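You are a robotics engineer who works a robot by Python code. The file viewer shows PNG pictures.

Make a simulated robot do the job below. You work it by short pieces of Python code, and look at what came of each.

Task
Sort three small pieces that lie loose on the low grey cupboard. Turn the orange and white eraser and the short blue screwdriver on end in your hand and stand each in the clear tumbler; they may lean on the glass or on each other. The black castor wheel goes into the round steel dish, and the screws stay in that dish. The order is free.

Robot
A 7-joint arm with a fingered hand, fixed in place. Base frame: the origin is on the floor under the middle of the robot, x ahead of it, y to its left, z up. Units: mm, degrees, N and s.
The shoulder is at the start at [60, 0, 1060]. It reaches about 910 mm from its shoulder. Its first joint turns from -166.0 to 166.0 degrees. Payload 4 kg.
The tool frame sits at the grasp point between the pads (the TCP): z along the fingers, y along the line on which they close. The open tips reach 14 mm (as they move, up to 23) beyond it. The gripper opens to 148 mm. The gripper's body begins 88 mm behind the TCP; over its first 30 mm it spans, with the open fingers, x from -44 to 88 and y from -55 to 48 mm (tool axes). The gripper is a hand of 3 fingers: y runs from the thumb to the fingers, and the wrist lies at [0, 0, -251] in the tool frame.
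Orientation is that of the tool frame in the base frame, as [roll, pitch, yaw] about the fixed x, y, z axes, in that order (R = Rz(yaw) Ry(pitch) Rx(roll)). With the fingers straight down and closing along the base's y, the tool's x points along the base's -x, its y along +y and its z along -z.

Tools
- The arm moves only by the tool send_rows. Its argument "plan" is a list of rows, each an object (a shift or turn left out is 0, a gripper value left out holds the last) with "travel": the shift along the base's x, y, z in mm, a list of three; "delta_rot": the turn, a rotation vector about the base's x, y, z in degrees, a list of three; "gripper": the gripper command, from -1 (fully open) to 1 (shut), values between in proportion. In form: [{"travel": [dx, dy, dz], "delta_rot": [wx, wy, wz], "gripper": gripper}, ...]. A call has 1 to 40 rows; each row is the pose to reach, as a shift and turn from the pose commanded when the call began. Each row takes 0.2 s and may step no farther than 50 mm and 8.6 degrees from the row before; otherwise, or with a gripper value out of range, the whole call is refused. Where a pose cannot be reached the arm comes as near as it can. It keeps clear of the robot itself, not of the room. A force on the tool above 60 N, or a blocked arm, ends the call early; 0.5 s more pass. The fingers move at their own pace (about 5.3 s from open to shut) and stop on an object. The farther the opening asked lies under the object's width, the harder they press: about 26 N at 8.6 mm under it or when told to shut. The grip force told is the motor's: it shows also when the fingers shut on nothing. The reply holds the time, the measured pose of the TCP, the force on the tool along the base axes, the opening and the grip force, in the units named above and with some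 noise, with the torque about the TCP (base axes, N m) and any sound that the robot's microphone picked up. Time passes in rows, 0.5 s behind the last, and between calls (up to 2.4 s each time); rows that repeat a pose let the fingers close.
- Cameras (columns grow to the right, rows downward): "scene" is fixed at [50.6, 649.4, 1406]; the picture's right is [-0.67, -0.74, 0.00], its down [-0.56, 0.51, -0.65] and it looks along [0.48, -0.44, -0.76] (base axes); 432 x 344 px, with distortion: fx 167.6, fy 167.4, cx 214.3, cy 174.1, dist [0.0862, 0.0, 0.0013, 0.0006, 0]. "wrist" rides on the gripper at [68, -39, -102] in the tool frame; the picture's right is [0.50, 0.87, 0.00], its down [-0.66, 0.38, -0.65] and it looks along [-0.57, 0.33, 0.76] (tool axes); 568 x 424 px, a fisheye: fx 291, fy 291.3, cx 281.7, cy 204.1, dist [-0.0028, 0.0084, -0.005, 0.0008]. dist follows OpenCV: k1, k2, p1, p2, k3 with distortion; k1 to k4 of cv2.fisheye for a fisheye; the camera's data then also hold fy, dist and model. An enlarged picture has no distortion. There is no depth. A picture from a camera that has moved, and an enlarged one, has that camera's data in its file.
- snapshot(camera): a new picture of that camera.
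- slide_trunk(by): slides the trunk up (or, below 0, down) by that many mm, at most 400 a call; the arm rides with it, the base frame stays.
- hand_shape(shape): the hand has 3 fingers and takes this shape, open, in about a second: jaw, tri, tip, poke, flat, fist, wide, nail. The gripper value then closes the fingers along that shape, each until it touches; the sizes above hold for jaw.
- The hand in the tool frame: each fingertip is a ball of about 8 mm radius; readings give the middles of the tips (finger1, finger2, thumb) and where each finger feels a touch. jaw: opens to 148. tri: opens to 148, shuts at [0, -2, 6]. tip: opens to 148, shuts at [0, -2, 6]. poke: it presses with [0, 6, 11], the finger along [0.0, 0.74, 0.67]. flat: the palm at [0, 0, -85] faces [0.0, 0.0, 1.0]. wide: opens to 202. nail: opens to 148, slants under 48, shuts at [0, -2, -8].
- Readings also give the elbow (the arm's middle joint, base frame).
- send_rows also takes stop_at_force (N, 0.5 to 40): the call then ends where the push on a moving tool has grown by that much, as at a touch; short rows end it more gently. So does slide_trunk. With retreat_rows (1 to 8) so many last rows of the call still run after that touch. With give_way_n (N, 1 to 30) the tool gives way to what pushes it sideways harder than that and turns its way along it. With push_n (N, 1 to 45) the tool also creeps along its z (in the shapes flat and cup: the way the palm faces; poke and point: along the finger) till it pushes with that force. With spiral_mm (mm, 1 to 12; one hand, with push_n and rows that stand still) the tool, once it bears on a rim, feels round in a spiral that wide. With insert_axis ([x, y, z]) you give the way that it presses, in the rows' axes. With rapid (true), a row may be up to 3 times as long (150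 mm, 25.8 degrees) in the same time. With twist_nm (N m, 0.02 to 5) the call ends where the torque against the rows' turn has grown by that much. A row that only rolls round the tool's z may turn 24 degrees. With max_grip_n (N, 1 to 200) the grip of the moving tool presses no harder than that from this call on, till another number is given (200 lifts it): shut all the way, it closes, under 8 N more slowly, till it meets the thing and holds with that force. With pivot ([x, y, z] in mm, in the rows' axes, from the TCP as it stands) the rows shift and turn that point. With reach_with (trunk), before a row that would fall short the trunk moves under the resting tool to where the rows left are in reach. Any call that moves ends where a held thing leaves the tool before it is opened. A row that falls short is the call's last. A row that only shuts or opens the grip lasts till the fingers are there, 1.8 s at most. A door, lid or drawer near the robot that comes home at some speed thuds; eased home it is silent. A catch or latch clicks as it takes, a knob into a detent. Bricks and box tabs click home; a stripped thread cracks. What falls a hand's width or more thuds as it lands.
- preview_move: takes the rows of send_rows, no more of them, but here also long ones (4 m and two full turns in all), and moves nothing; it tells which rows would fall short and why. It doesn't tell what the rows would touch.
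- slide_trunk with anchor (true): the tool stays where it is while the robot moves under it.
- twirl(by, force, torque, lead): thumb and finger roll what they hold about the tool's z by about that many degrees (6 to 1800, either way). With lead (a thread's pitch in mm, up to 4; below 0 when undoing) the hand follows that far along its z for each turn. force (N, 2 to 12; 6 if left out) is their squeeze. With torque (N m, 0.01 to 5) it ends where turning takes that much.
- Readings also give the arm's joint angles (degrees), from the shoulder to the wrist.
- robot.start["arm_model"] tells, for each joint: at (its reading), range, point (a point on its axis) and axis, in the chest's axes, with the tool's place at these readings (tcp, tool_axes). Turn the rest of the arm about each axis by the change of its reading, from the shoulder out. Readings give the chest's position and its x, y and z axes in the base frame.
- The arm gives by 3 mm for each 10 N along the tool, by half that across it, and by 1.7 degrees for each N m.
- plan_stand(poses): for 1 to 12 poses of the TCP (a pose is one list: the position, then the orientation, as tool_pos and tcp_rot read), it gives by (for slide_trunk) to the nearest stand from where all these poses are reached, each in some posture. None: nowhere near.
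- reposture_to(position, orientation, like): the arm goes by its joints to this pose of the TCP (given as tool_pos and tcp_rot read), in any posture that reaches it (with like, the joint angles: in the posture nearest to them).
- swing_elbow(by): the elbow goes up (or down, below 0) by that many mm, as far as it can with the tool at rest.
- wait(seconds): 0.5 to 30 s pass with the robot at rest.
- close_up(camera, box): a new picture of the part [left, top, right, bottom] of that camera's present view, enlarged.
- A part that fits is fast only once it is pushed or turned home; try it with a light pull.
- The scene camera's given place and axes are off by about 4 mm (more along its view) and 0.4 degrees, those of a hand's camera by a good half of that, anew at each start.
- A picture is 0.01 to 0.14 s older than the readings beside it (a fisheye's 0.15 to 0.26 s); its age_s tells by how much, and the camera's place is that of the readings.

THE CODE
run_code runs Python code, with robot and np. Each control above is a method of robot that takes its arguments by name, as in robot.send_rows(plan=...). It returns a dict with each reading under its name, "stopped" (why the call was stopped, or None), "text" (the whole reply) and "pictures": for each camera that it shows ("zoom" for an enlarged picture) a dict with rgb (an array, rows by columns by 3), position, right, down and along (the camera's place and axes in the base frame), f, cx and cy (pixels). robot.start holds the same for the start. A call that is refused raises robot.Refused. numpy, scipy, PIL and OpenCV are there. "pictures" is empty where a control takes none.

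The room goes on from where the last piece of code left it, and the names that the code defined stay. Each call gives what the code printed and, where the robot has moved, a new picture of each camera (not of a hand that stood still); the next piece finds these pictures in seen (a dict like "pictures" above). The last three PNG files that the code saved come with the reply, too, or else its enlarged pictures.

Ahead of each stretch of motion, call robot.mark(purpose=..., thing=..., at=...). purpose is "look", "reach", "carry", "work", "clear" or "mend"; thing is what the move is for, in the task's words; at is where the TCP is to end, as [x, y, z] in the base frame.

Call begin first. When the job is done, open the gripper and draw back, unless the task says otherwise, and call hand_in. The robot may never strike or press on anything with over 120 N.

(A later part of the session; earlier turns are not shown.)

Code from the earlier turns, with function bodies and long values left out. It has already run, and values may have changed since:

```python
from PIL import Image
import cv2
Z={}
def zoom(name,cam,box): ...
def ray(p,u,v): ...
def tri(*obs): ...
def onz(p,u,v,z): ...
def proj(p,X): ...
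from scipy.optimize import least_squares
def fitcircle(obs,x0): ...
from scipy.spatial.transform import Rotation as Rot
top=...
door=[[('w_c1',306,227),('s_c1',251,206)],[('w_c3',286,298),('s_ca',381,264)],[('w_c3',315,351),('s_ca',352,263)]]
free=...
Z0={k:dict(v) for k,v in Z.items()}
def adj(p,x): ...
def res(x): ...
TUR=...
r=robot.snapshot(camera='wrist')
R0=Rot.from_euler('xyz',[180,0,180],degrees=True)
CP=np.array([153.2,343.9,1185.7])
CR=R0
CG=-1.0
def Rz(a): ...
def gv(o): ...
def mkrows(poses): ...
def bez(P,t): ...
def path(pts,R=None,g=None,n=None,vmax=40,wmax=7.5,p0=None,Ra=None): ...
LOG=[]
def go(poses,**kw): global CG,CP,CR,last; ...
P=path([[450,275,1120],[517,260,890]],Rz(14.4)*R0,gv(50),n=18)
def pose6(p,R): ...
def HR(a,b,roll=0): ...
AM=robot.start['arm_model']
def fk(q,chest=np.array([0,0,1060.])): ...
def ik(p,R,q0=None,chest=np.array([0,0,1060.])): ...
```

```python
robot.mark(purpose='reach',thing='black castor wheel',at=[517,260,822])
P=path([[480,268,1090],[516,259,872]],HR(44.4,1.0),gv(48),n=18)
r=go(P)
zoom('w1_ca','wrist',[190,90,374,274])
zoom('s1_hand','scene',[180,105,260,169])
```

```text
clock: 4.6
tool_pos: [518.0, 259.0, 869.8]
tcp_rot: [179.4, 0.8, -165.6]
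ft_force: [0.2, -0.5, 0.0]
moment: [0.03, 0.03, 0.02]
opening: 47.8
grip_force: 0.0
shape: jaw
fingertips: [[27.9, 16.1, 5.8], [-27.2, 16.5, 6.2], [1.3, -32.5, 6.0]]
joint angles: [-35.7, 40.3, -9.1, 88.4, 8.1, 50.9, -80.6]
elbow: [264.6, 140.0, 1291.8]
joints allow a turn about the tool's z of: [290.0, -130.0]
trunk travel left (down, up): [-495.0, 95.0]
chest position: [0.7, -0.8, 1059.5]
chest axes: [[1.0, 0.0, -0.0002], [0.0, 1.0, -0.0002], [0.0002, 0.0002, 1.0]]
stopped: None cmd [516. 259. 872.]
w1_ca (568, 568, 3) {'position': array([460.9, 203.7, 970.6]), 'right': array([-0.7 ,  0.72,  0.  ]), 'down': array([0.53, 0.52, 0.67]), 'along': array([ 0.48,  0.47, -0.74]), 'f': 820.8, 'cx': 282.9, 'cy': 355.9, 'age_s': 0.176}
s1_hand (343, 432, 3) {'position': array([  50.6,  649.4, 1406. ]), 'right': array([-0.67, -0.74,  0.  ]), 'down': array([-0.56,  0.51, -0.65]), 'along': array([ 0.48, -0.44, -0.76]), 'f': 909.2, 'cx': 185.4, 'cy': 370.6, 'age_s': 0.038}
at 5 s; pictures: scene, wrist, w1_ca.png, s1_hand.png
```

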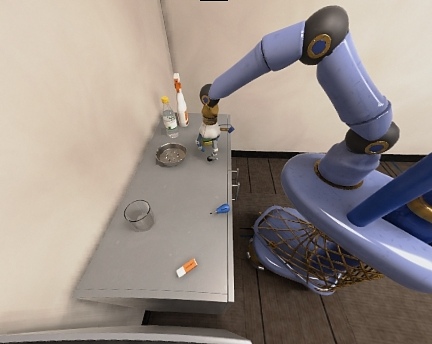

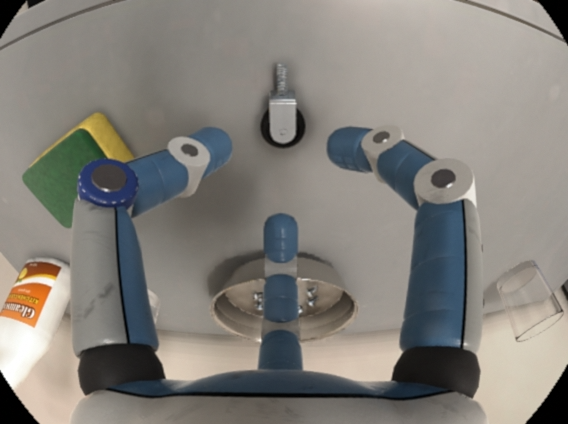

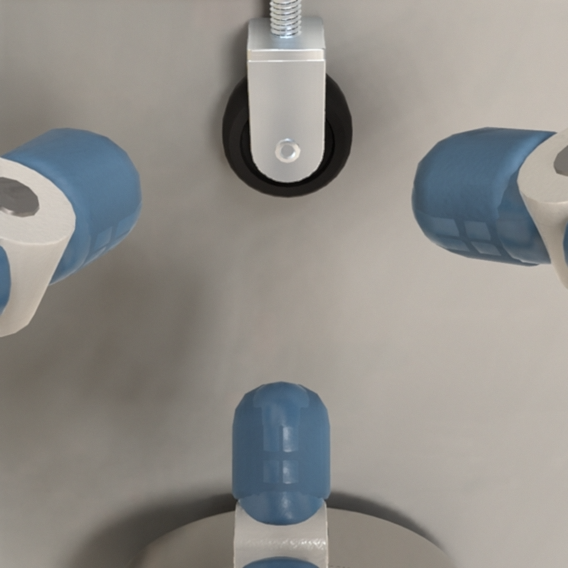

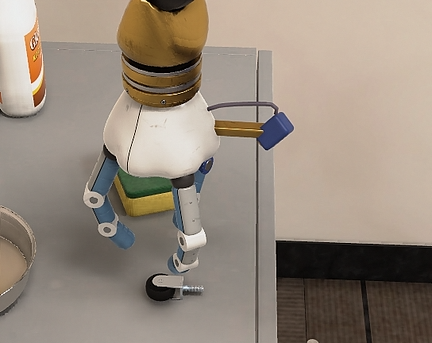

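```python
W1=seen['wrist'];ST1=last
zoom('w1_ca2','wrist',[235,55,335,155])
zoom('w1_f','wrist',[310,90,520,300])
zoom('w1_tu','wrist',[470,245,568,355])
print(tri(('w1_ca',287,151),('s_ca',196,159)),tri(('w1_ca',287,151),('w_ca',310,344)),tri(('w1_ca',287,151),('w_ca',310,344),('s_ca',196,159)))
```

```text
w1_ca2 (568, 568, 3) {'position': array([460.9, 203.7, 970.6]), 'right': array([-0.7 ,  0.72,  0.  ]), 'down': array([0.53, 0.52, 0.67]), 'along': array([ 0.48,  0.47, -0.74]), 'f': 1423.7, 'cx': 265.3, 'cy': 810.1, 'age_s': 0.176}
w1_f (568, 568, 3) {'position': array([460.9, 203.7, 970.6]), 'right': array([-0.7 ,  0.72,  0.  ]), 'down': array([0.53, 0.52, 0.67]), 'along': array([ 0.48,  0.47, -0.74]), 'f': 538.2, 'cx': -52.6, 'cy': 310.2, 'age_s': 0.176}
w1_tu (568, 568, 3) {'position': array([460.9, 203.7, 970.6]), 'right': array([-0.7 ,  0.72,  0.  ]), 'down': array([0.53, 0.52, 0.67]), 'along': array([ 0.48,  0.47, -0.74]), 'f': 556.9, 'cx': -424.4, 'cy': -23.5, 'age_s': 0.176}
(array([517.35, 261.14, 816.91]), [1.3, 1.3]) (array([517.77, 260.82, 816.82]), [1.2, 1.2]) (array([517.3 , 260.74, 816.62]), [1.6, 0.8, 1.0])
at 5 s; pictures: w1_ca2.png, w1_f.png, w1_tu.png
```

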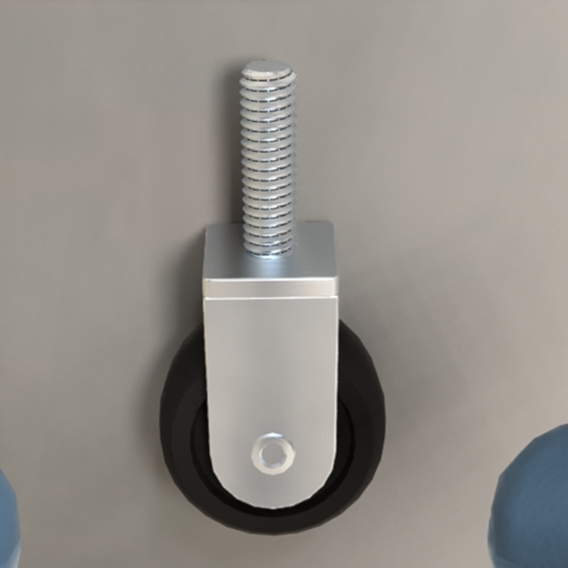

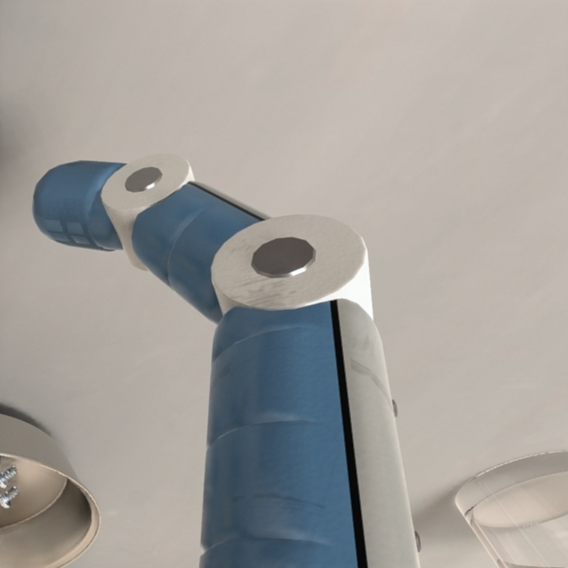

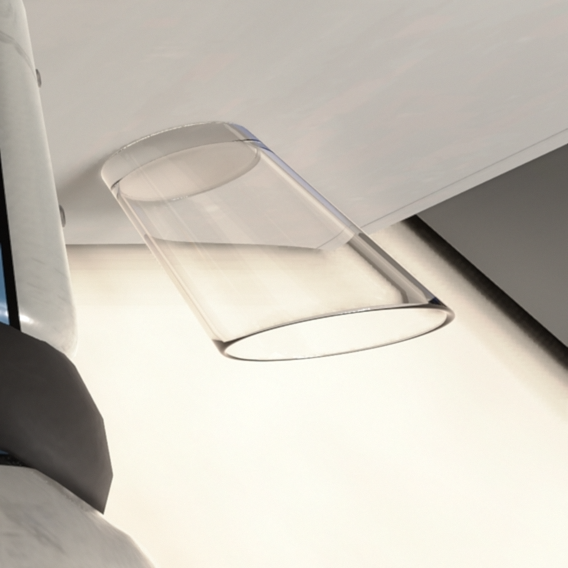

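```python
for k in Z:
    if k not in Z0: Z0[k]=dict(Z[k])
def cadj(p,x):
    B=np.array([p['right'],p['down'],p['along']]).T
    return adj(p,np.r_[B@x[:3],B@x[3:6]])
top[3].append(('w1_tu',411,215))
free[5].append(('w1_ca2',272,454))
free.append([('w_ca',249,222),('s_ca',264,172),('w1_ca2',268,67)])
free.append([('w_ca',254,293),('s_ca',232,151),('w1_ca2',203,279)])
free.append([('w_ca',296,287),('s_ca',232,168),('w1_ca2',338,277)])
TUR=TUR[:2]+[('w1_tu',[(222,350),(250,334),(300,319),(360,308),(420,305),(452,314),(430,332),(380,347),(320,357),(260,360)])]
def poseid(n): return n.split('_')[0]
def BA(extra=None):
    ids=sorted({poseid(k) for k in Z0 if k[0]=='w'})
    def cams(x):
        C={}
        for k in Z0:
            if k[0]=='s': C[k]=adj(Z0[k],x[:6])
            else:
                i=18+6*ids.index(poseid(k));C[k]=adj(cadj(Z0[k],x[6:12]),x[i:i+6])
        return C
    def res(x):
        C=cams(x)
        r=list(x[:3]/3)+list(x[3:6]/0.3)+list(x[6:9]/1.7)+list(x[9:12]/0.2)+list((x[18:].reshape(-1,6)/[.7,.7,.7,.08,.08,.08]).ravel())
        for g,zz in ((top,x[12]),(door,x[13]),(free,None)):
            for o in g:
                o=[(C[n],u,v) for n,u,v in o];X=tri(*o)[0]
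                for a in o:
                    c,d=ray(*a);r+=list(np.cross(X-c,d)/0.4)
                if zz is not None: r.append((X[2]-zz)/0.7)
        th=np.linspace(0,2*np.pi,721)
        ring=np.c_[x[14]+x[17]*np.cos(th),x[15]+x[17]*np.sin(th),x[16]+0*th]
        for n,pts in TUR:
            q=proj(C[n],ring);t=np.gradient(q,axis=0);t/=np.linalg.norm(t,axis=1)[:,None]
            for u in pts:
                i=np.argmin(np.linalg.norm(q-u,axis=1));e=np.array(u)-q[i];r.append((e[0]*t[i,1]-e[1]*t[i,0])/2.5)
        if extra: r+=extra(x)
        return np.array(r)
    s=least_squares(res,np.r_[np.zeros(12),800,799,429,655,891,39,np.zeros(6*len(ids))],diff_step=None)
    Z.update(cams(s.x));sd=np.sqrt(np.diag(np.linalg.inv(s.jac.T@s.jac)))
    print('scene',s.x[:6],'wrist',s.x[6:12],'top',s.x[12:14],sd[12],'rim',s.x[14:18],sd[14:18],'cost',s.cost,len(s.fun));return s.x
XB=BA()
for o in free: print(o[0][0],tri(*o))
print('wheel',[onz('w1_ca2',u,v,809) for u,v in [(160,425),(385,425),(272,534)]])
print('fork low',onz('w1_ca2',207,224,801),onz('w1_ca2',333,222,801))
# camera in tool frame
Rm=Rot.from_euler('xyz',ST1['tcp_rot'],degrees=True)
def intool(p,pos,R):
    q=dict(p);q['position']=R.inv().apply(p['position']-np.array(pos))
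    for k in('right','down','along'): q[k]=R.inv().apply(p[k])
    return q
T=intool(Z0['w1_ca'],ST1['tool_pos'],Rm);print({k:np.round(T[k],4).tolist() for k in('position','right','down','along')})
print('tips px',proj(T,ST1['fingertips']))
T2=intool(Z0['w1_f'],ST1['tool_pos'],Rm)
er=np.array([.866,.5,0]);en=np.array([.5,-.866,0])
for uv,off in (((143,179),9.5),((283,256),11)):
    c,d=ray(T2,*uv);X=c+d*(off-c@en)/(d@en);print('joint r,z',X@er,X[2])
for uv,off in (((102,195),9),((190,165),9),((212,272),10),((367,248),10)):
    c,d=ray(T2,*uv);X=c+d*(off-c@en)/(d@en);print('edge r,z',X@er,X[2])
```

```text
scene [ 0.06 -3.75 -4.72 -0.38 -0.22  1.02] wrist [ 0.94  1.79 -0.43 -0.5  -0.66  0.29] top [807.53 806.85] 2.127848537968325 rim [429.   652.46 896.96  39.33] [1.73 1.67 1.88 0.22] cost 468.2171731929414 188
w_sd (array([291.77, 455.33, 811.6 ]), [0.1, 0.1])
w_er (array([212.07, 630.39, 820.44]), [0.1, 0.1])
w_er (array([191.31, 633.31, 819.63]), [0.2, 0.2])
w_er (array([207.02, 593.74, 819.02]), [0.1, 0.1])
w_er (array([185.7 , 596.77, 819.61]), [0.1, 0.1])
w_ca (array([519.54, 261.28, 824.94]), [0.2, 0.2, 0.1])
w_di (array([645.99, 366.15, 824.96]), [0.3, 0.3])
w_di (array([674.89, 409.44, 828.38]), [0.3, 0.3])
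w_ca (array([490.97, 233.99, 817.62]), [0.7, 0.2, 0.9])
w_ca (array([509.43, 241.95, 825.45]), [0.6, 0.6, 0.1])
w_ca (array([499.15, 251.98, 826.41]), [0.4, 0.5, 0.3])
wheel [array([532.49, 254.33, 809.  ]), array([513.48, 275.02, 809.  ]), array([534.57, 275.33, 809.  ])]
fork low [512.24 244.17 801.  ] [501.96 255.   801.  ]
{'position': [67.6445, -38.2947, -102.161], 'right': [0.4979, 0.8672, -0.0009], 'down': [-0.6541, 0.3749, -0.6569], 'along': [-0.5694, 0.3277, 0.754]}
tips px [[466.73 190.64]
 [283.99 416.75]
 [ 92.64 183.32]]
joint r,z 46.9452553530746 -13.436273150643146
joint r,z 56.45741170187195 -45.9223061985748
edge r,z 39.45592618724763 -11.686569171322645
edge r,z 54.67973001076918 -14.959335598590556
edge r,z 48.529153985280644 -42.868372853364484
edge r,z 64.47404655892313 -48.741601654249536
at 5 s; pictures: none, as the robot has not moved
```

```python
top[3][-1]=('w1_tu',320,248)
XB=BA()
for o in top+free: print(o[0][0],tri(*o))
```

```text
scene [ 0.26 -0.24  2.13  0.55  0.11  0.23] wrist [ 0.56 -0.7   0.24  0.04  0.12 -0.06] top [796.05 794.92] 2.150822023037194 rim [429.12 656.8  891.65  39.42] [1.74 1.66 1.88 0.23] cost 124.18121597782286 188
w_c1 (array([ 71.81, 585.15, 795.58]), [0.4, 0.4])
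w_c1 (array([ 59.5 , 597.64, 796.68]), [0.1, 0.1])
w_c2 (array([379.63, 890.66, 797.04]), [0.4, 0.4])
w_c2 (array([368.95, 905.52, 794.9 ]), [1.8, 1.0, 2.1])
w_sd (array([291.69, 460.71, 800.13]), [0.1, 0.1])
w_er (array([213.04, 640.81, 809.87]), [0.1, 0.1])
w_er (array([191.84, 644.12, 809.04]), [0.2, 0.2])
w_er (array([207.34, 603.27, 808.27]), [0.0, 0.0])
w_er (array([185.59, 606.66, 808.89]), [0.1, 0.1])
w_ca (array([517.5 , 261.96, 814.7 ]), [0.6, 0.5, 0.2])
w_di (array([648.74, 366.11, 813.32]), [0.2, 0.2])
w_di (array([678.89, 409.63, 816.9 ]), [0.4, 0.4])
w_ca (array([489.5 , 233.62, 805.2 ]), [0.3, 0.3, 0.1])
w_ca (array([508.09, 241.98, 813.89]), [0.3, 0.3, 0.1])
w_ca (array([497.2 , 252.31, 815.45]), [0.6, 0.3, 0.3])
at 5 s; pictures: none, as the robot has not moved
```

```python
top[3].pop()
XB=BA()
for o in top+free: print(o[0][0],tri(*o))
def overlay(n,lines,out='ov.png',sc=2):
    im=cv2.resize(Z[n]['rgb'],None,fx=sc,fy=sc,interpolation=cv2.INTER_CUBIC).copy()
    for L in lines:
        q=((proj(n,np.array(L,float)).reshape(-1,2)+.5)*sc).astype(np.int32)
        if len(q)==1: cv2.circle(im,tuple(int(a) for a in q[0]),4,(255,0,0),1)
        else: cv2.polylines(im,[q],False,(255,0,0),1,cv2.LINE_AA)
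    Image.fromarray(im).save(out)
def circ(x,y,z,r):
    th=np.linspace(0,2*np.pi,73);return np.c_[x+r*np.cos(th),y+r*np.sin(th),z+0*th]
overlay('w1_tu',[circ(*XB[14:18]),circ(XB[14],XB[15],XB[12],35),[tri(*top[1])[0],tri(*top[3])[0],tri(*top[2])[0],tri(*top[0])[0]]])
```

```text
scene [ 0.23 -0.01 -0.37  0.11  0.11  0.52] wrist [ 0.5  -0.   -0.21 -0.   -0.16 -0.04] top [798.84 797.8 ] 2.158167892236285 rim [429.31 656.23 891.08  38.96] [1.74 1.67 1.94 0.22] cost 12.965673952001048 185
w_c1 (array([ 71.74, 581.31, 798.22]), [0.1, 0.1])
w_c1 (array([ 59.45, 593.66, 799.31]), [0.1, 0.1])
w_c2 (array([375.58, 885.5 , 799.03]), [0.1, 0.1])
w_c2 (array([362.72, 898.13, 798.8 ]), [0.2, 0.2])
w_sd (array([291.15, 458.66, 802.6 ]), [0.0, 0.0])
w_er (array([211.81, 637.4 , 812.09]), [0.1, 0.1])
w_er (array([190.72, 640.57, 811.29]), [0.2, 0.2])
w_er (array([206.36, 600.09, 810.55]), [0.0, 0.0])
w_er (array([184.71, 603.35, 811.19]), [0.0, 0.0])
w_ca (array([518.33, 261.2 , 816.62]), [0.4, 0.3, 0.1])
w_di (array([647.87, 365.98, 815.56]), [0.0, 0.0])
w_di (array([677.6 , 409.54, 819.  ]), [0.1, 0.1])
w_ca (array([490.07, 233.04, 807.88]), [0.2, 0.1, 0.2])
w_ca (array([508.71, 241.34, 816.25]), [0.4, 0.4, 0.0])
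w_ca (array([497.93, 251.61, 817.67]), [0.5, 0.3, 0.3])
at 5 s; pictures: ov.png
```

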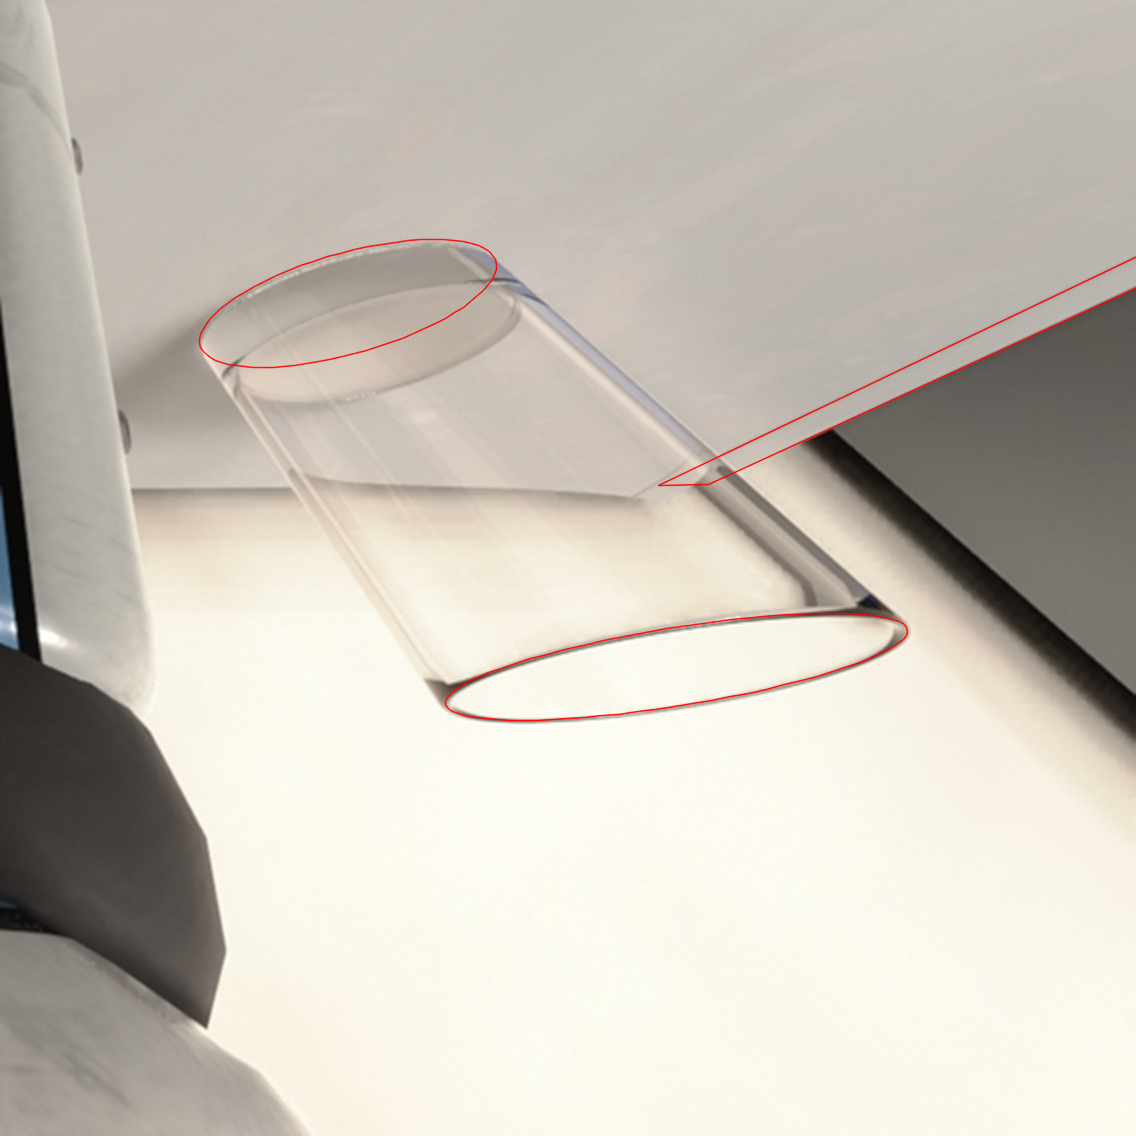

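```python
p0=CP.copy();Rc=CR
dz=[3,9,17,26,34,41,46,49.5,52,53.5,54.6,55.4]
P=[(p0+np.array([0.5,2.3,0])*min(1,d/30)-[0,0,d],Rc,gv(38)) for d in dz]
r=go(P,stop_at_force=3)
zoom('w2_ca','wrist',[190,110,374,294])
zoom('s2_hand','scene',[187,134,237,174])
```

```text
clock: 7.7
tool_pos: [517.0, 261.6, 813.8]
tcp_rot: [179.4, 0.8, -165.6]
ft_force: [0.8, -0.9, -0.7]
moment: [0.03, 0.01, -0.01]
opening: 37.2
grip_force: 0.0
shape: jaw
fingertips: [[22.8, 13.0, 6.1], [-23.6, 13.6, 6.5], [-0.2, -27.0, 6.0]]
joint angles: [-36.0, 46.0, -9.2, 89.1, 10.0, 44.7, -81.8]
elbow: [276.6, 152.0, 1265.6]
joints allow a turn about the tool's z of: [290.0, -140.0]
trunk travel left (down, up): [-495.0, 95.0]
chest position: [-0.1, 0.2, 1058.5]
chest axes: [[1.0, 0.0, -0.0001], [0.0, 1.0, -0.0001], [0.0001, 0.0001, 1.0]]
stopped: None cmd [516.5 261.3 816.6]
w2_ca (568, 568, 3) {'position': array([460.6, 205. , 914.8]), 'right': array([-0.7 ,  0.72,  0.  ]), 'down': array([0.53, 0.52, 0.67]), 'along': array([ 0.48,  0.47, -0.74]), 'f': 835.8, 'cx': 282.8, 'cy': 290.7, 'age_s': 0.174}
s2_hand (343, 432, 3) {'position': array([  50.6,  649.4, 1406. ]), 'right': array([-0.67, -0.74,  0.  ]), 'down': array([-0.56,  0.51, -0.65]), 'along': array([ 0.48, -0.44, -0.76]), 'f': 1439.7, 'cx': 235.8, 'cy': 343.6, 'age_s': 0.036}
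at 8 s; pictures: scene, wrist, w2_ca.png, s2_hand.png
```

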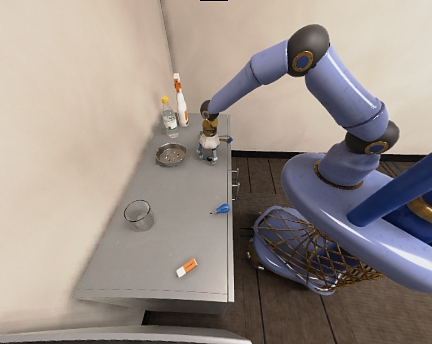

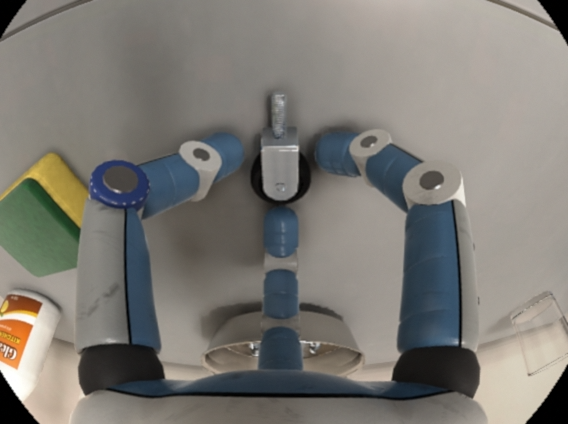

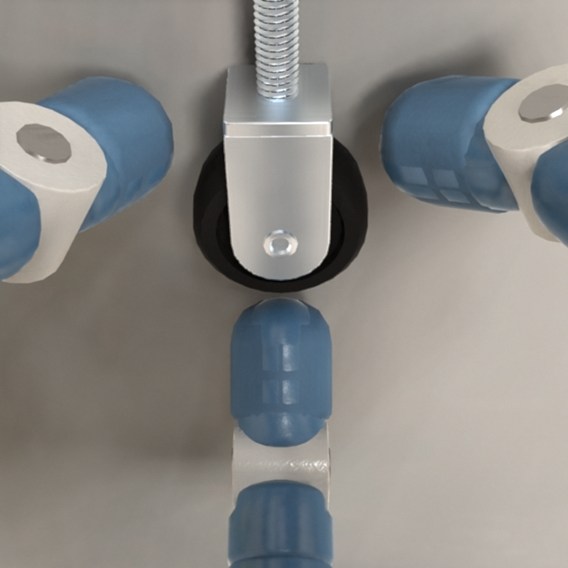

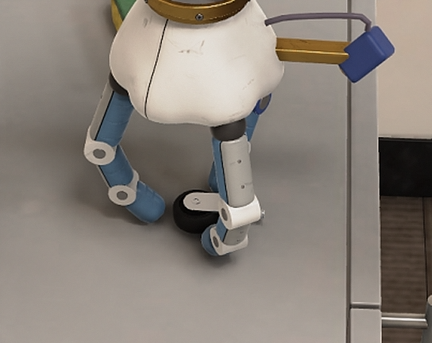

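```python
ST2=last
r=go([(CP,CR,gv(20))]*2,max_grip_n=8)
zoom('w2b_ca','wrist',[190,110,374,294])
```

```text
clock: 9.0
tool_pos: [516.9, 261.5, 813.8]
tcp_rot: [179.4, 0.8, -165.6]
ft_force: [0.3, -0.1, -0.4]
mean force: [-0.07, 0.14, 0.24]
moment: [0.0, -0.02, -0.02]
opening: 24.8
grip_force: 8.1
shape: jaw
fingertips: [[17.1, 9.5, 6.1], [-17.0, 10.3, 4.2], [-0.2, -19.7, 5.1]]
touch: [[12.4, 6.8, 6.2], [-12.0, 8.2, 4.4], [0.3, -13.2, 4.9]]
joint angles: [-36.0, 46.0, -9.3, 89.1, 10.0, 44.7, -81.8]
elbow: [276.6, 152.0, 1265.6]
joints allow a turn about the tool's z of: [290.0, -140.0]
trunk travel left (down, up): [-495.0, 95.0]
chest position: [-0.1, 0.2, 1058.5]
chest axes: [[1.0, 0.0, -0.0001], [0.0, 1.0, -0.0002], [0.0001, 0.0002, 1.0]]
stopped: None cmd [516.5 261.3 816.6]
w2b_ca (568, 568, 3) {'position': array([460.6, 205. , 914.8]), 'right': array([-0.7 ,  0.72,  0.  ]), 'down': array([0.53, 0.52, 0.67]), 'along': array([ 0.48,  0.47, -0.74]), 'f': 835.8, 'cx': 282.8, 'cy': 290.7, 'age_s': 0.178}
at 9 s; pictures: scene, wrist, w2b_ca.png
```

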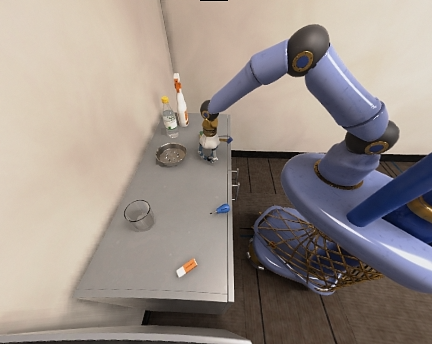

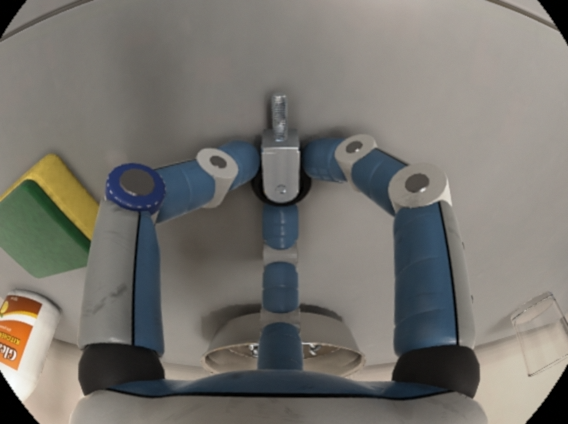

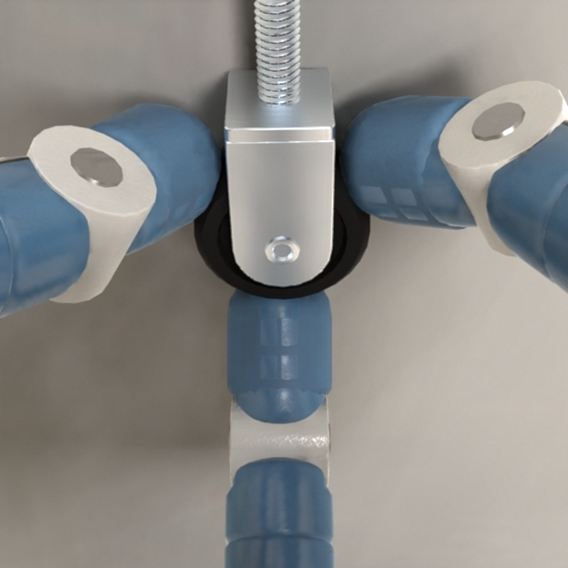

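```python
for k in Z:
    if k not in Z0: Z0[k]=dict(Z[k])
free[5].append(('w2_ca',280,244));free[9].append(('w2_ca',224,123));free[10].append(('w2_ca',332,122))
XB=BA()
DR=[('w_di',[(88,270),(105,222),(150,188),(240,168),(330,178),(420,217),(475,275),(490,330),(465,385),(400,418),(330,425),(230,410),(140,360),(100,312)]),('s_di',[(104,168),(118,130),(160,99),(225,83),(280,91),(315,118),(324,150),(310,182),(265,215),(200,230),(150,222),(115,198)])]
D=fitcircle(DR,[640,380,830,60])[0];print('dish',D)
DB=fitcircle([('w_di',[(141,215),(150,260),(190,305),(260,339),(340,350),(410,337),(455,305),(469,275)]),('s_di',[(133,195),(145,162),(180,135),(230,123),(280,131),(308,155)])],[640,380,810,55])[0];print(DB)
for uv in [(284,204),(354,221),(384,255),(373,295),(316,309),(258,291),(233,259),(241,223)]:
    q=onz('w_di',*uv,816);d=q[:2]-D[:2];print(q,np.hypot(*d).round(1),np.degrees(np.arctan2(d[1],d[0])).round()%360)
P=path([[516.5,261.3,915],[640,385,935],[649.5,393.5,858]],HR(42,14),CG,n=15)
print(robot.preview_move(plan=mkrows(P))['text'])
robot.mark(purpose='carry',thing='black castor wheel',at=[651,394,832])
r=go(P)
zoom('w3_di','wrist',[150,60,414,324])
zoom('s3_di','scene',[141,125,201,173])
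```

```text
scene [ 0.3   0.26 -0.49  0.08  0.15  0.48] wrist [ 0.24 -0.04 -0.29  0.04 -0.17 -0.02] top [798.12 797.09] 2.0629029648387567 rim [429.37 655.97 890.39  38.98] [1.66 1.65 1.86 0.22] cost 14.319005742729379 206
dish [652.55 394.16 840.7   74.73]
[653.46 393.17 811.38  63.21]
[628.24 376.47 816.  ] 30.1 216.0
[624.02 402.76 816.  ] 29.8 163.0
[636.75 419.66 816.  ] 30.0 122.0
[661.55 424.4  816.  ] 31.6 73.0
[681.15 407.64 816.  ] 31.6 25.0
[682.07 383.97 816.  ] 31.2 341.0
[668.42 369.44 816.  ] 29.4 303.0
[646.71 365.67 816.  ] 29.1 258.0
every row is in reach
fingertips at the last pose, as now bent (base frame): [[632.0, 401.0, 850.0], [665.0, 407.0, 858.0], [655.0, 376.0, 851.0]]
clock: 11.0
tool_pos: [590.5, 335.3, 903.7]
tcp_rot: [176.2, 6.8, -167.2]
ft_force: [0.4, -0.3, -0.8]
moment: [0.02, -0.02, -0.01]
opening: 20.3
grip_force: 0.2
shape: jaw
fingertips: [[13.7, 7.6, 5.6], [-13.6, 7.1, 4.3], [-0.3, -16.9, 4.8]]
joint angles: [-36.1, 50.2, -8.5, 63.3, 9.3, 59.3, -76.2]
elbow: [290.2, 159.7, 1247.1]
joints allow a turn about the tool's z of: [270.0, -120.0]
trunk travel left (down, up): [-494.0, 96.0]
chest position: [-0.1, 0.3, 1058.5]
chest axes: [[1.0, 0.0, -0.0001], [0.0, 1.0, -0.0003], [0.0001, 0.0003, 1.0]]
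stopped in row 9: the held thing left the tool; the commanded pose is now the measured one
stopped: stopped in row 9: the held thing left the tool; the commanded pose is now the measured one cmd [590.5 335.3 903.7]
w3_di (568, 568, 3) {'position': array([524.2, 273.2, 992.5]), 'right': array([-0.68,  0.73, -0.  ]), 'down': array([0.48, 0.45, 0.75]), 'along': array([ 0.55,  0.51, -0.66]), 'f': 529.3, 'cx': 283.1, 'cy': 313.7, 'age_s': 0.189}
s3_di (343, 432, 3) {'position': array([  50.6,  649.4, 1406. ]), 'right': array([-0.67, -0.74,  0.  ]), 'down': array([-0.56,  0.51, -0.65]), 'along': array([ 0.48, -0.44, -0.76]), 'f': 1204.6, 'cx': 522.9, 'cy': 351.1, 'age_s': 0.051}
at 11 s; pictures: scene, wrist, w3_di.png, s3_di.png
```

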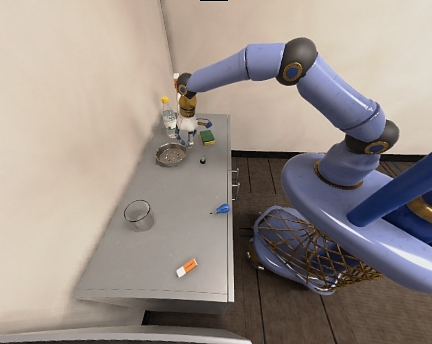

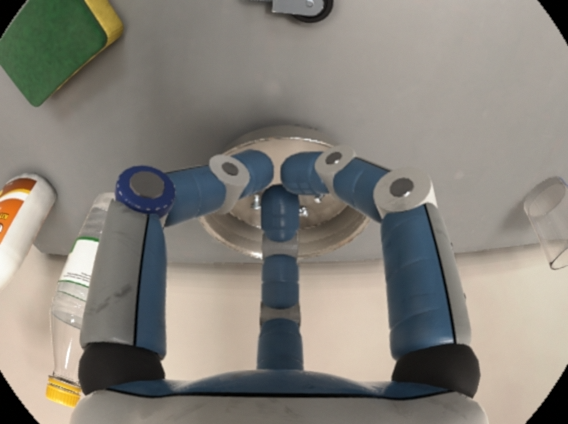

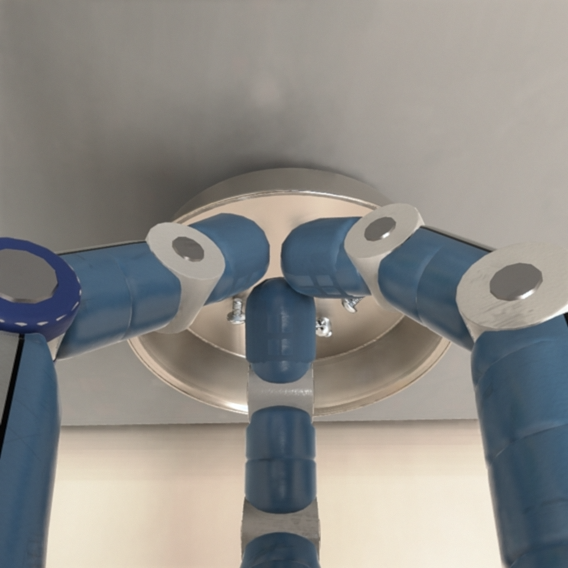

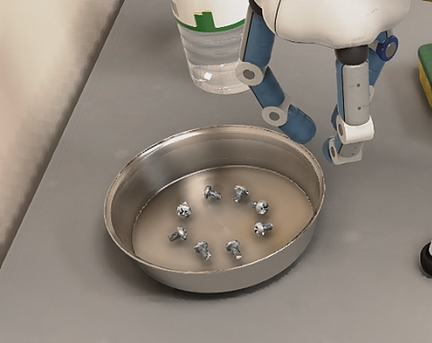

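```python
ST3=last
zoom('w3_ca','wrist',[235,0,345,60])
zoom('s3_ca','scene',[182,144,222,176])
zoom('w3_tips','wrist',[220,125,340,245])
```

```text
w3_ca (568, 568, 3) {'position': array([524.2, 273.2, 992.5]), 'right': array([-0.68,  0.73, -0.  ]), 'down': array([0.48, 0.45, 0.75]), 'along': array([ 0.55,  0.51, -0.66]), 'f': 1228.4, 'cx': 239.6, 'cy': 1143.7, 'age_s': 0.189}
s3_ca (343, 432, 3) {'position': array([  50.6,  649.4, 1406. ]), 'right': array([-0.67, -0.74,  0.  ]), 'down': array([-0.56,  0.51, -0.65]), 'along': array([ 0.48, -0.44, -0.76]), 'f': 1801.3, 'cx': 347.6, 'cy': 322.8, 'age_s': 0.051}
w3_tips (568, 568, 3) {'position': array([524.2, 273.2, 992.5]), 'right': array([-0.68,  0.73, -0.  ]), 'down': array([0.48, 0.45, 0.75]), 'along': array([ 0.55,  0.51, -0.66]), 'f': 1324.3, 'cx': 292.1, 'cy': 376.1, 'age_s': 0.189}
at 11 s; pictures: w3_ca.png, s3_ca.png, w3_tips.png
```

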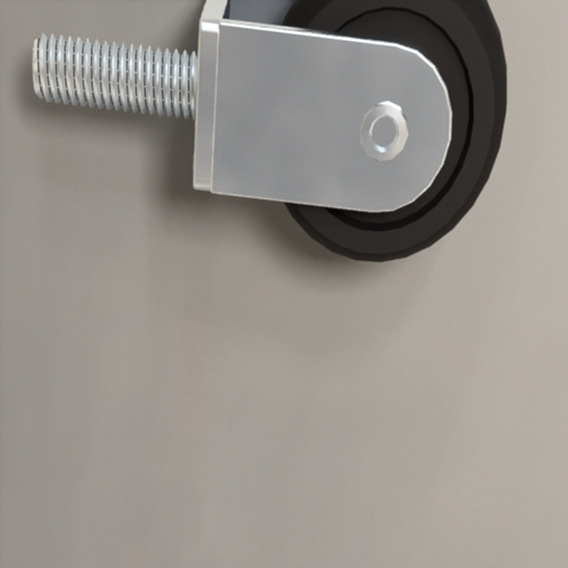

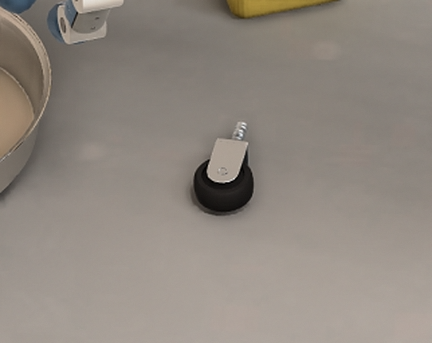

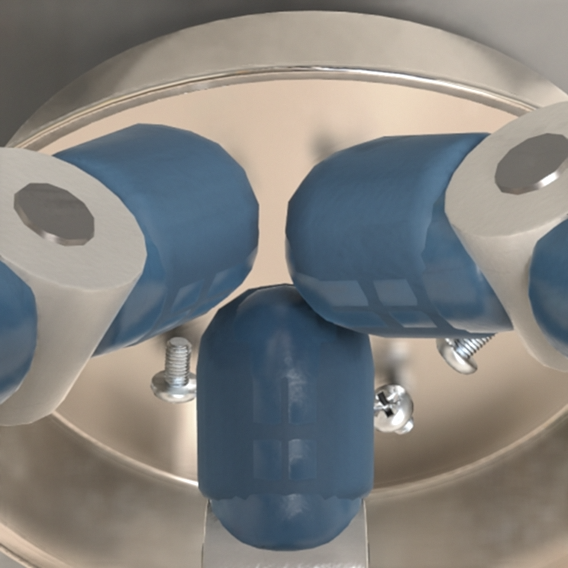

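```python
def sync():
    for k in Z:
        if k not in Z0: Z0[k]=dict(Z[k])
sync()
free.append([('w3_ca',384,131),('s3_ca',222,171)])
free.append([('w3_ca',194,188),('s3_ca',218,138)])
free.append([('w3_ca',200,22),('s3_ca',248,142)])
XB=BA()
for o in free[-3:]+[free[5],free[8],free[9],free[10]]: print(o[0][0],tri(*o))
print('stem',tri(('w3_ca',35,68),('s3_ca',242,125)))
print('tips at w2',tri(('w2_ca',281,348),('s2_hand',153,211)),tri(('w2_ca',436,135),('s2_hand',216,241)))
Rm=Rot.from_euler('xyz',ST2['tcp_rot'],degrees=True);tp=Rm.apply(ST2['fingertips'])+ST2['tool_pos'];print(tp)
def ball(n,c,r):
    p=Z[n];d=np.array(c)-p['position'];d/=np.linalg.norm(d);a=np.cross(d,[0,0,1]);a/=np.linalg.norm(a);b=np.cross(d,a);th=np.linspace(0,2*np.pi,37)
    return np.array(c)+r*(np.outer(np.cos(th),a)+np.outer(np.sin(th),b))
ax=tri(*free[5])[0]
for n in ('w2_ca','s2_hand','w1_ca2'):
    overlay(n,[ball(n,t,8) for t in tp]+[circ(ax[0],ax[1],807,14)],out='ov_'+n+'.png')
```

```text
scene [-2.02  2.09  2.35  0.14  0.16  0.72] wrist [-0.69  0.23 -2.08  0.12 -0.07 -0.19] top [796.1  794.59] 2.051197217904654 rim [429.35 659.56 889.84  39.25] [1.66 1.58 1.86 0.22] cost 45.32461093648314 230
w3_ca (array([531.36, 299.93, 813.54]), [0.3, 0.3])
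w3_ca (array([550.04, 287.44, 813.35]), [0.5, 0.5])
w3_ca (array([538.81, 278.31, 812.91]), [0.4, 0.4])
w_ca (array([521.25, 261.79, 813.49]), [0.4, 0.4, 0.1, 0.1])
w_ca (array([492.71, 233.06, 804.5 ]), [0.2, 0.2, 0.3])
w_ca (array([511.73, 241.49, 812.7 ]), [0.3, 0.5, 0.1, 0.2])
w_ca (array([500.53, 251.87, 814.3 ]), [0.8, 0.1, 0.2, 0.5])
stem (array([556.04, 267.67, 804.89]), [0.0, 0.0])
tips at w2 (array([539.58, 281.66, 807.47]), [2.4, 2.4]) (array([494.43, 269.23, 804.85]), [0.5, 0.5])
[[491.75 268.6  807.52]
 [536.54 280.73 807.77]
 [523.98 235.58 807.52]]
at 11 s; pictures: ov_w2_ca.png, ov_s2_hand.png, ov_w1_ca2.png
```

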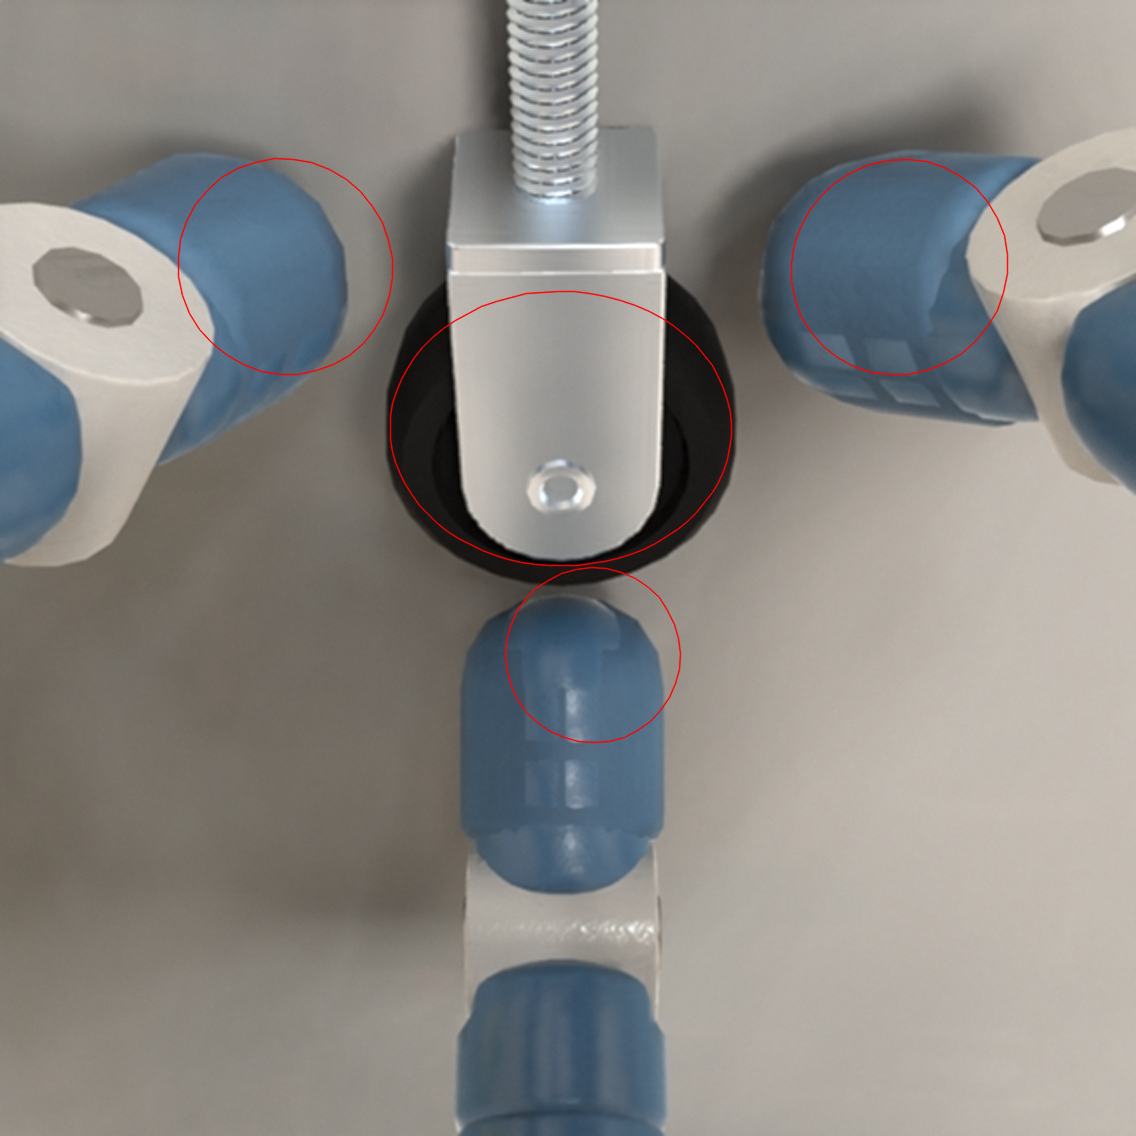

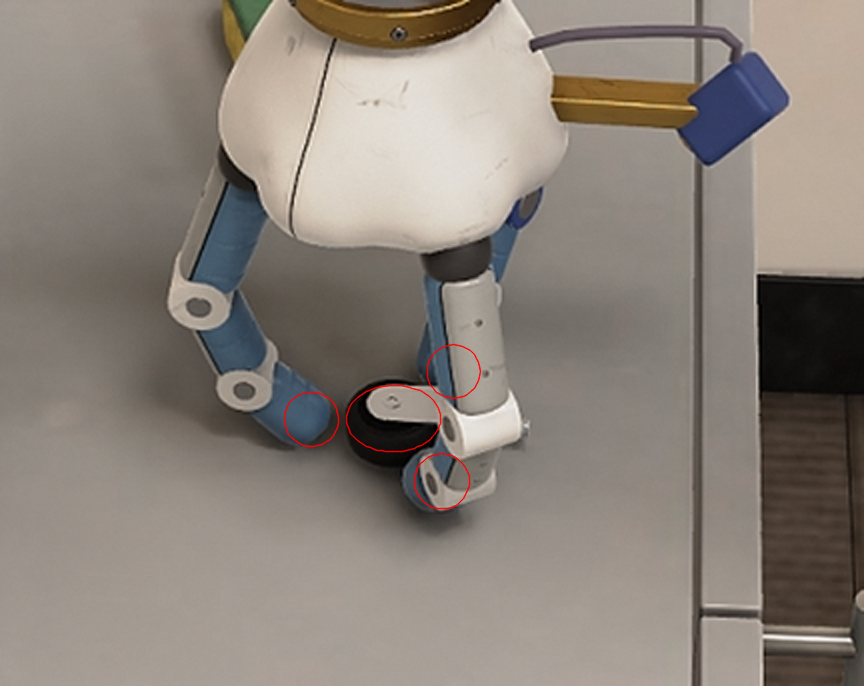

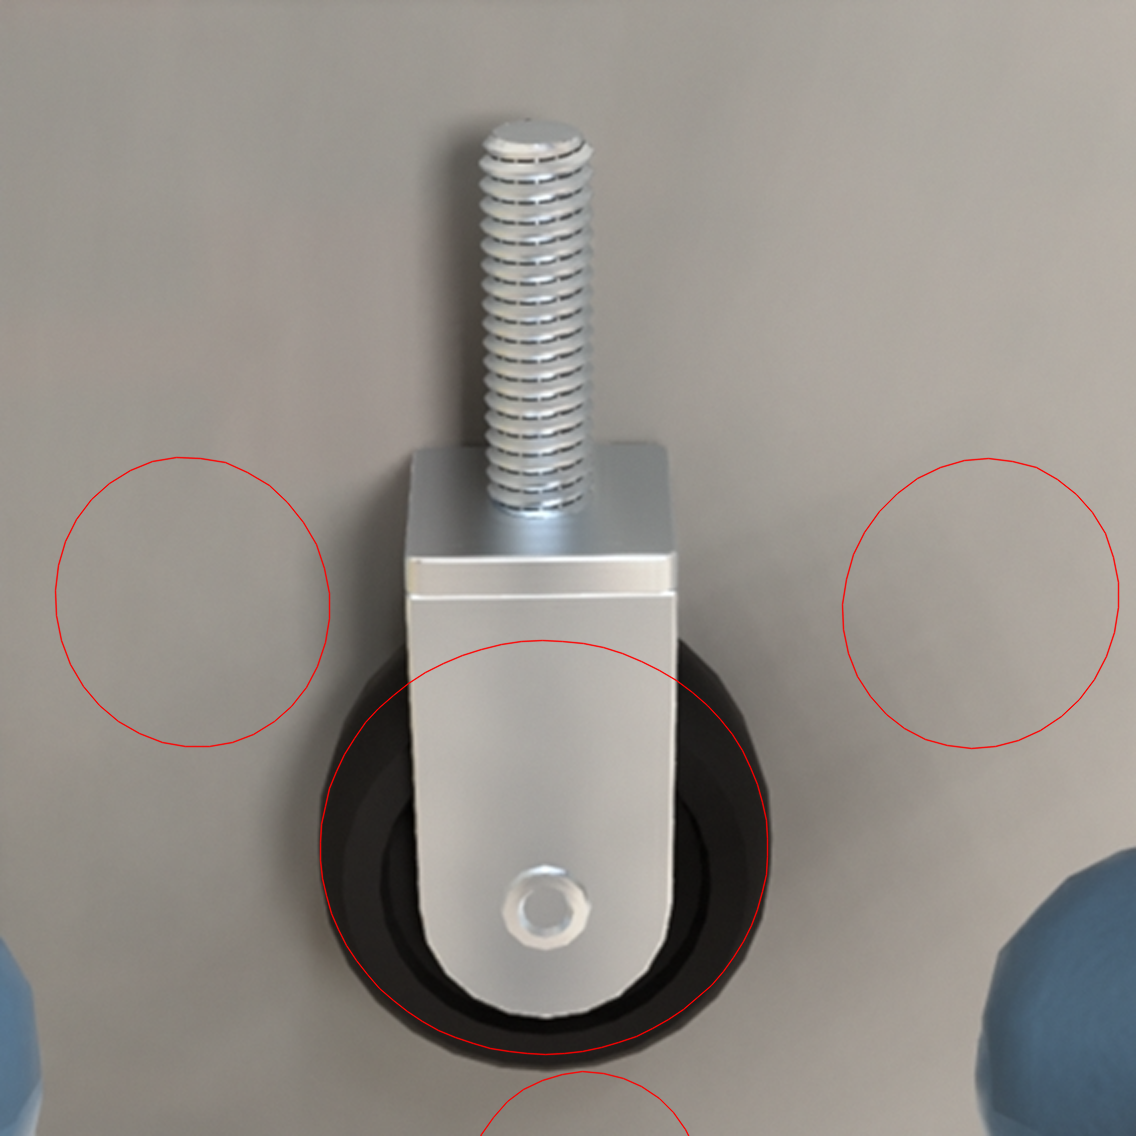

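```python
del free[-3:]
XB=BA()
a0=tri(*free[5])[0];s0=tri(*free[8])[0];print(a0,s0,onz('s_ca',196,159,a0[2]))
a1=onz('s3_ca',222,171,a0[2]);s1=onz('s3_ca',242,125,s0[2]);print(a1,s1,np.degrees(np.arctan2(*(a1-s1)[1::-1])))
a2=onz('w3_ca',384,131,a0[2]);s2=onz('w3_ca',35,68,s0[2]);print(a2,s2,np.degrees(np.arctan2(*(a2-s2)[1::-1])))
print('tips at w2',tri(('w2_ca',281,343),('s2_hand',153,211)),tri(('w2_ca',436,133),('s2_hand',215,241)))
print(robot.preview_move(plan=[{'travel':[0,0,0]}])['text'])
for r_ in [robot.start]+LOG: print(r_['tool_pos'],fk(r_['joint angles'],np.array(r_['chest position']))[0],fk(r_['joint angles'])[0])
```

```text
scene [ 0.3   0.26 -0.49  0.08  0.15  0.48] wrist [ 0.24 -0.05 -0.29  0.04 -0.17 -0.02] top [798.12 797.09] 2.062946650786994 rim [429.37 655.97 890.39  38.98] [1.66 1.65 1.86 0.22] cost 14.319005740012596 212
[518.23 260.54 815.87] [489.94 232.34 807.09] [517.82 260.88 815.87]
[528.24 298.13 815.87] [553.   266.02 807.09] 127.6407093376775
[534.44 304.06 815.87] [558.47 272.1  807.09] 126.9384631954462
tips at w2 (array([536.51, 279.72, 808.84]), [1.8, 1.8]) (array([492.53, 267.97, 806.6 ]), [0.5, 0.5])
every row is in reach
fingertips at the last pose, as now bent (base frame): [[575.0, 340.0, 899.0], [602.0, 346.0, 902.0], [594.0, 319.0, 899.0]]
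[152.4, 344.3, 1185.2] [ 153.96  343.08 1185.37] [ 153.46  343.98 1185.77]
[518.0, 259.0, 869.8] [517.   258.61 871.45] [516.3  259.41 871.95]
[517.0, 261.6, 813.8] [515.97 262.07 815.72] [516.07 261.87 817.22]
[516.9, 261.5, 813.8] [516.47 261.27 815.79] [516.57 261.07 817.29]
[590.5, 335.3, 903.7] [590.01 334.45 905.05] [590.11 334.15 906.55]
at 11 s; pictures: scene, wrist
```

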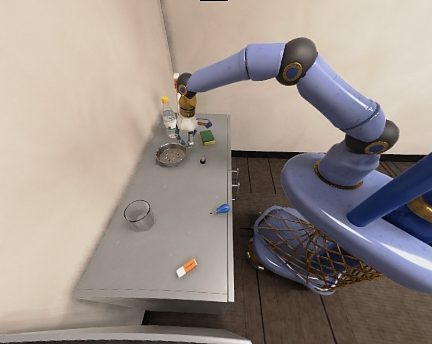

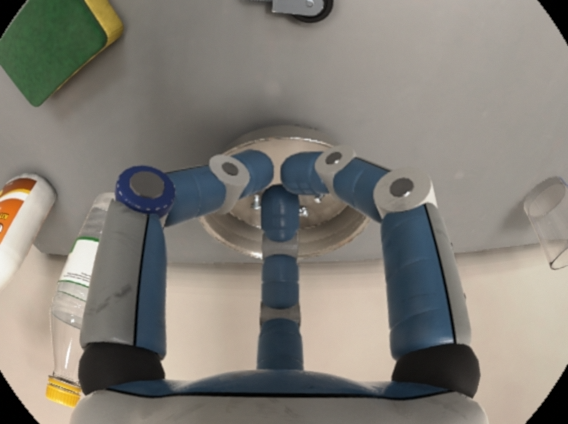

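```python
robot.mark(purpose='mend',thing='black castor wheel',at=[528.6,297.8,812])
P=path([[535,302,895],[527.8,297.6,860],[527.8,297.6,826]],HR(7.4,0),gv(39),n=10)
r=go(P)
ST4=last
zoom('w4_ca','wrist',[190,100,374,284])
zoom('s4_hand','scene',[180,134,230,174])
```

```text
clock: 13.5
tool_pos: [528.3, 297.9, 826.8]
tcp_rot: [-179.9, 0.1, 157.3]
ft_force: [0.4, -0.4, -0.8]
moment: [-0.04, 0.0, -0.02]
opening: 39.3
grip_force: 0.1
shape: jaw
fingertips: [[22.9, 14.2, 6.0], [-23.4, 13.5, 5.6], [0.0, -27.4, 5.7]]
joint angles: [-42.2, 50.2, -15.4, 79.5, 14.8, 52.3, -44.3]
elbow: [276.5, 183.9, 1249.0]
joints allow a turn about the tool's z of: [240.0, -170.0]
trunk travel left (down, up): [-494.0, 96.0]
chest position: [-0.3, 0.2, 1058.5]
chest axes: [[1.0, 0.0, 0.0001], [0.0, 1.0, -0.0002], [-0.0001, 0.0002, 1.0]]
stopped: None cmd [527.8 297.6 826. ]
w4_ca (568, 568, 3) {'position': array([450.7, 288.9, 926.5]), 'right': array([-0.13,  0.99, -0.  ]), 'down': array([0.75, 0.1 , 0.65]), 'along': array([ 0.65,  0.08, -0.76]), 'f': 828.7, 'cx': 282.7, 'cy': 323.4, 'age_s': 0.165}
s4_hand (343, 432, 3) {'position': array([  50.6,  649.4, 1406. ]), 'right': array([-0.67, -0.74,  0.  ]), 'down': array([-0.56,  0.51, -0.65]), 'along': array([ 0.48, -0.44, -0.76]), 'f': 1439.7, 'cx': 295.4, 'cy': 343.6, 'age_s': 0.027}
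at 13 s; pictures: scene, wrist, w4_ca.png, s4_hand.png
```

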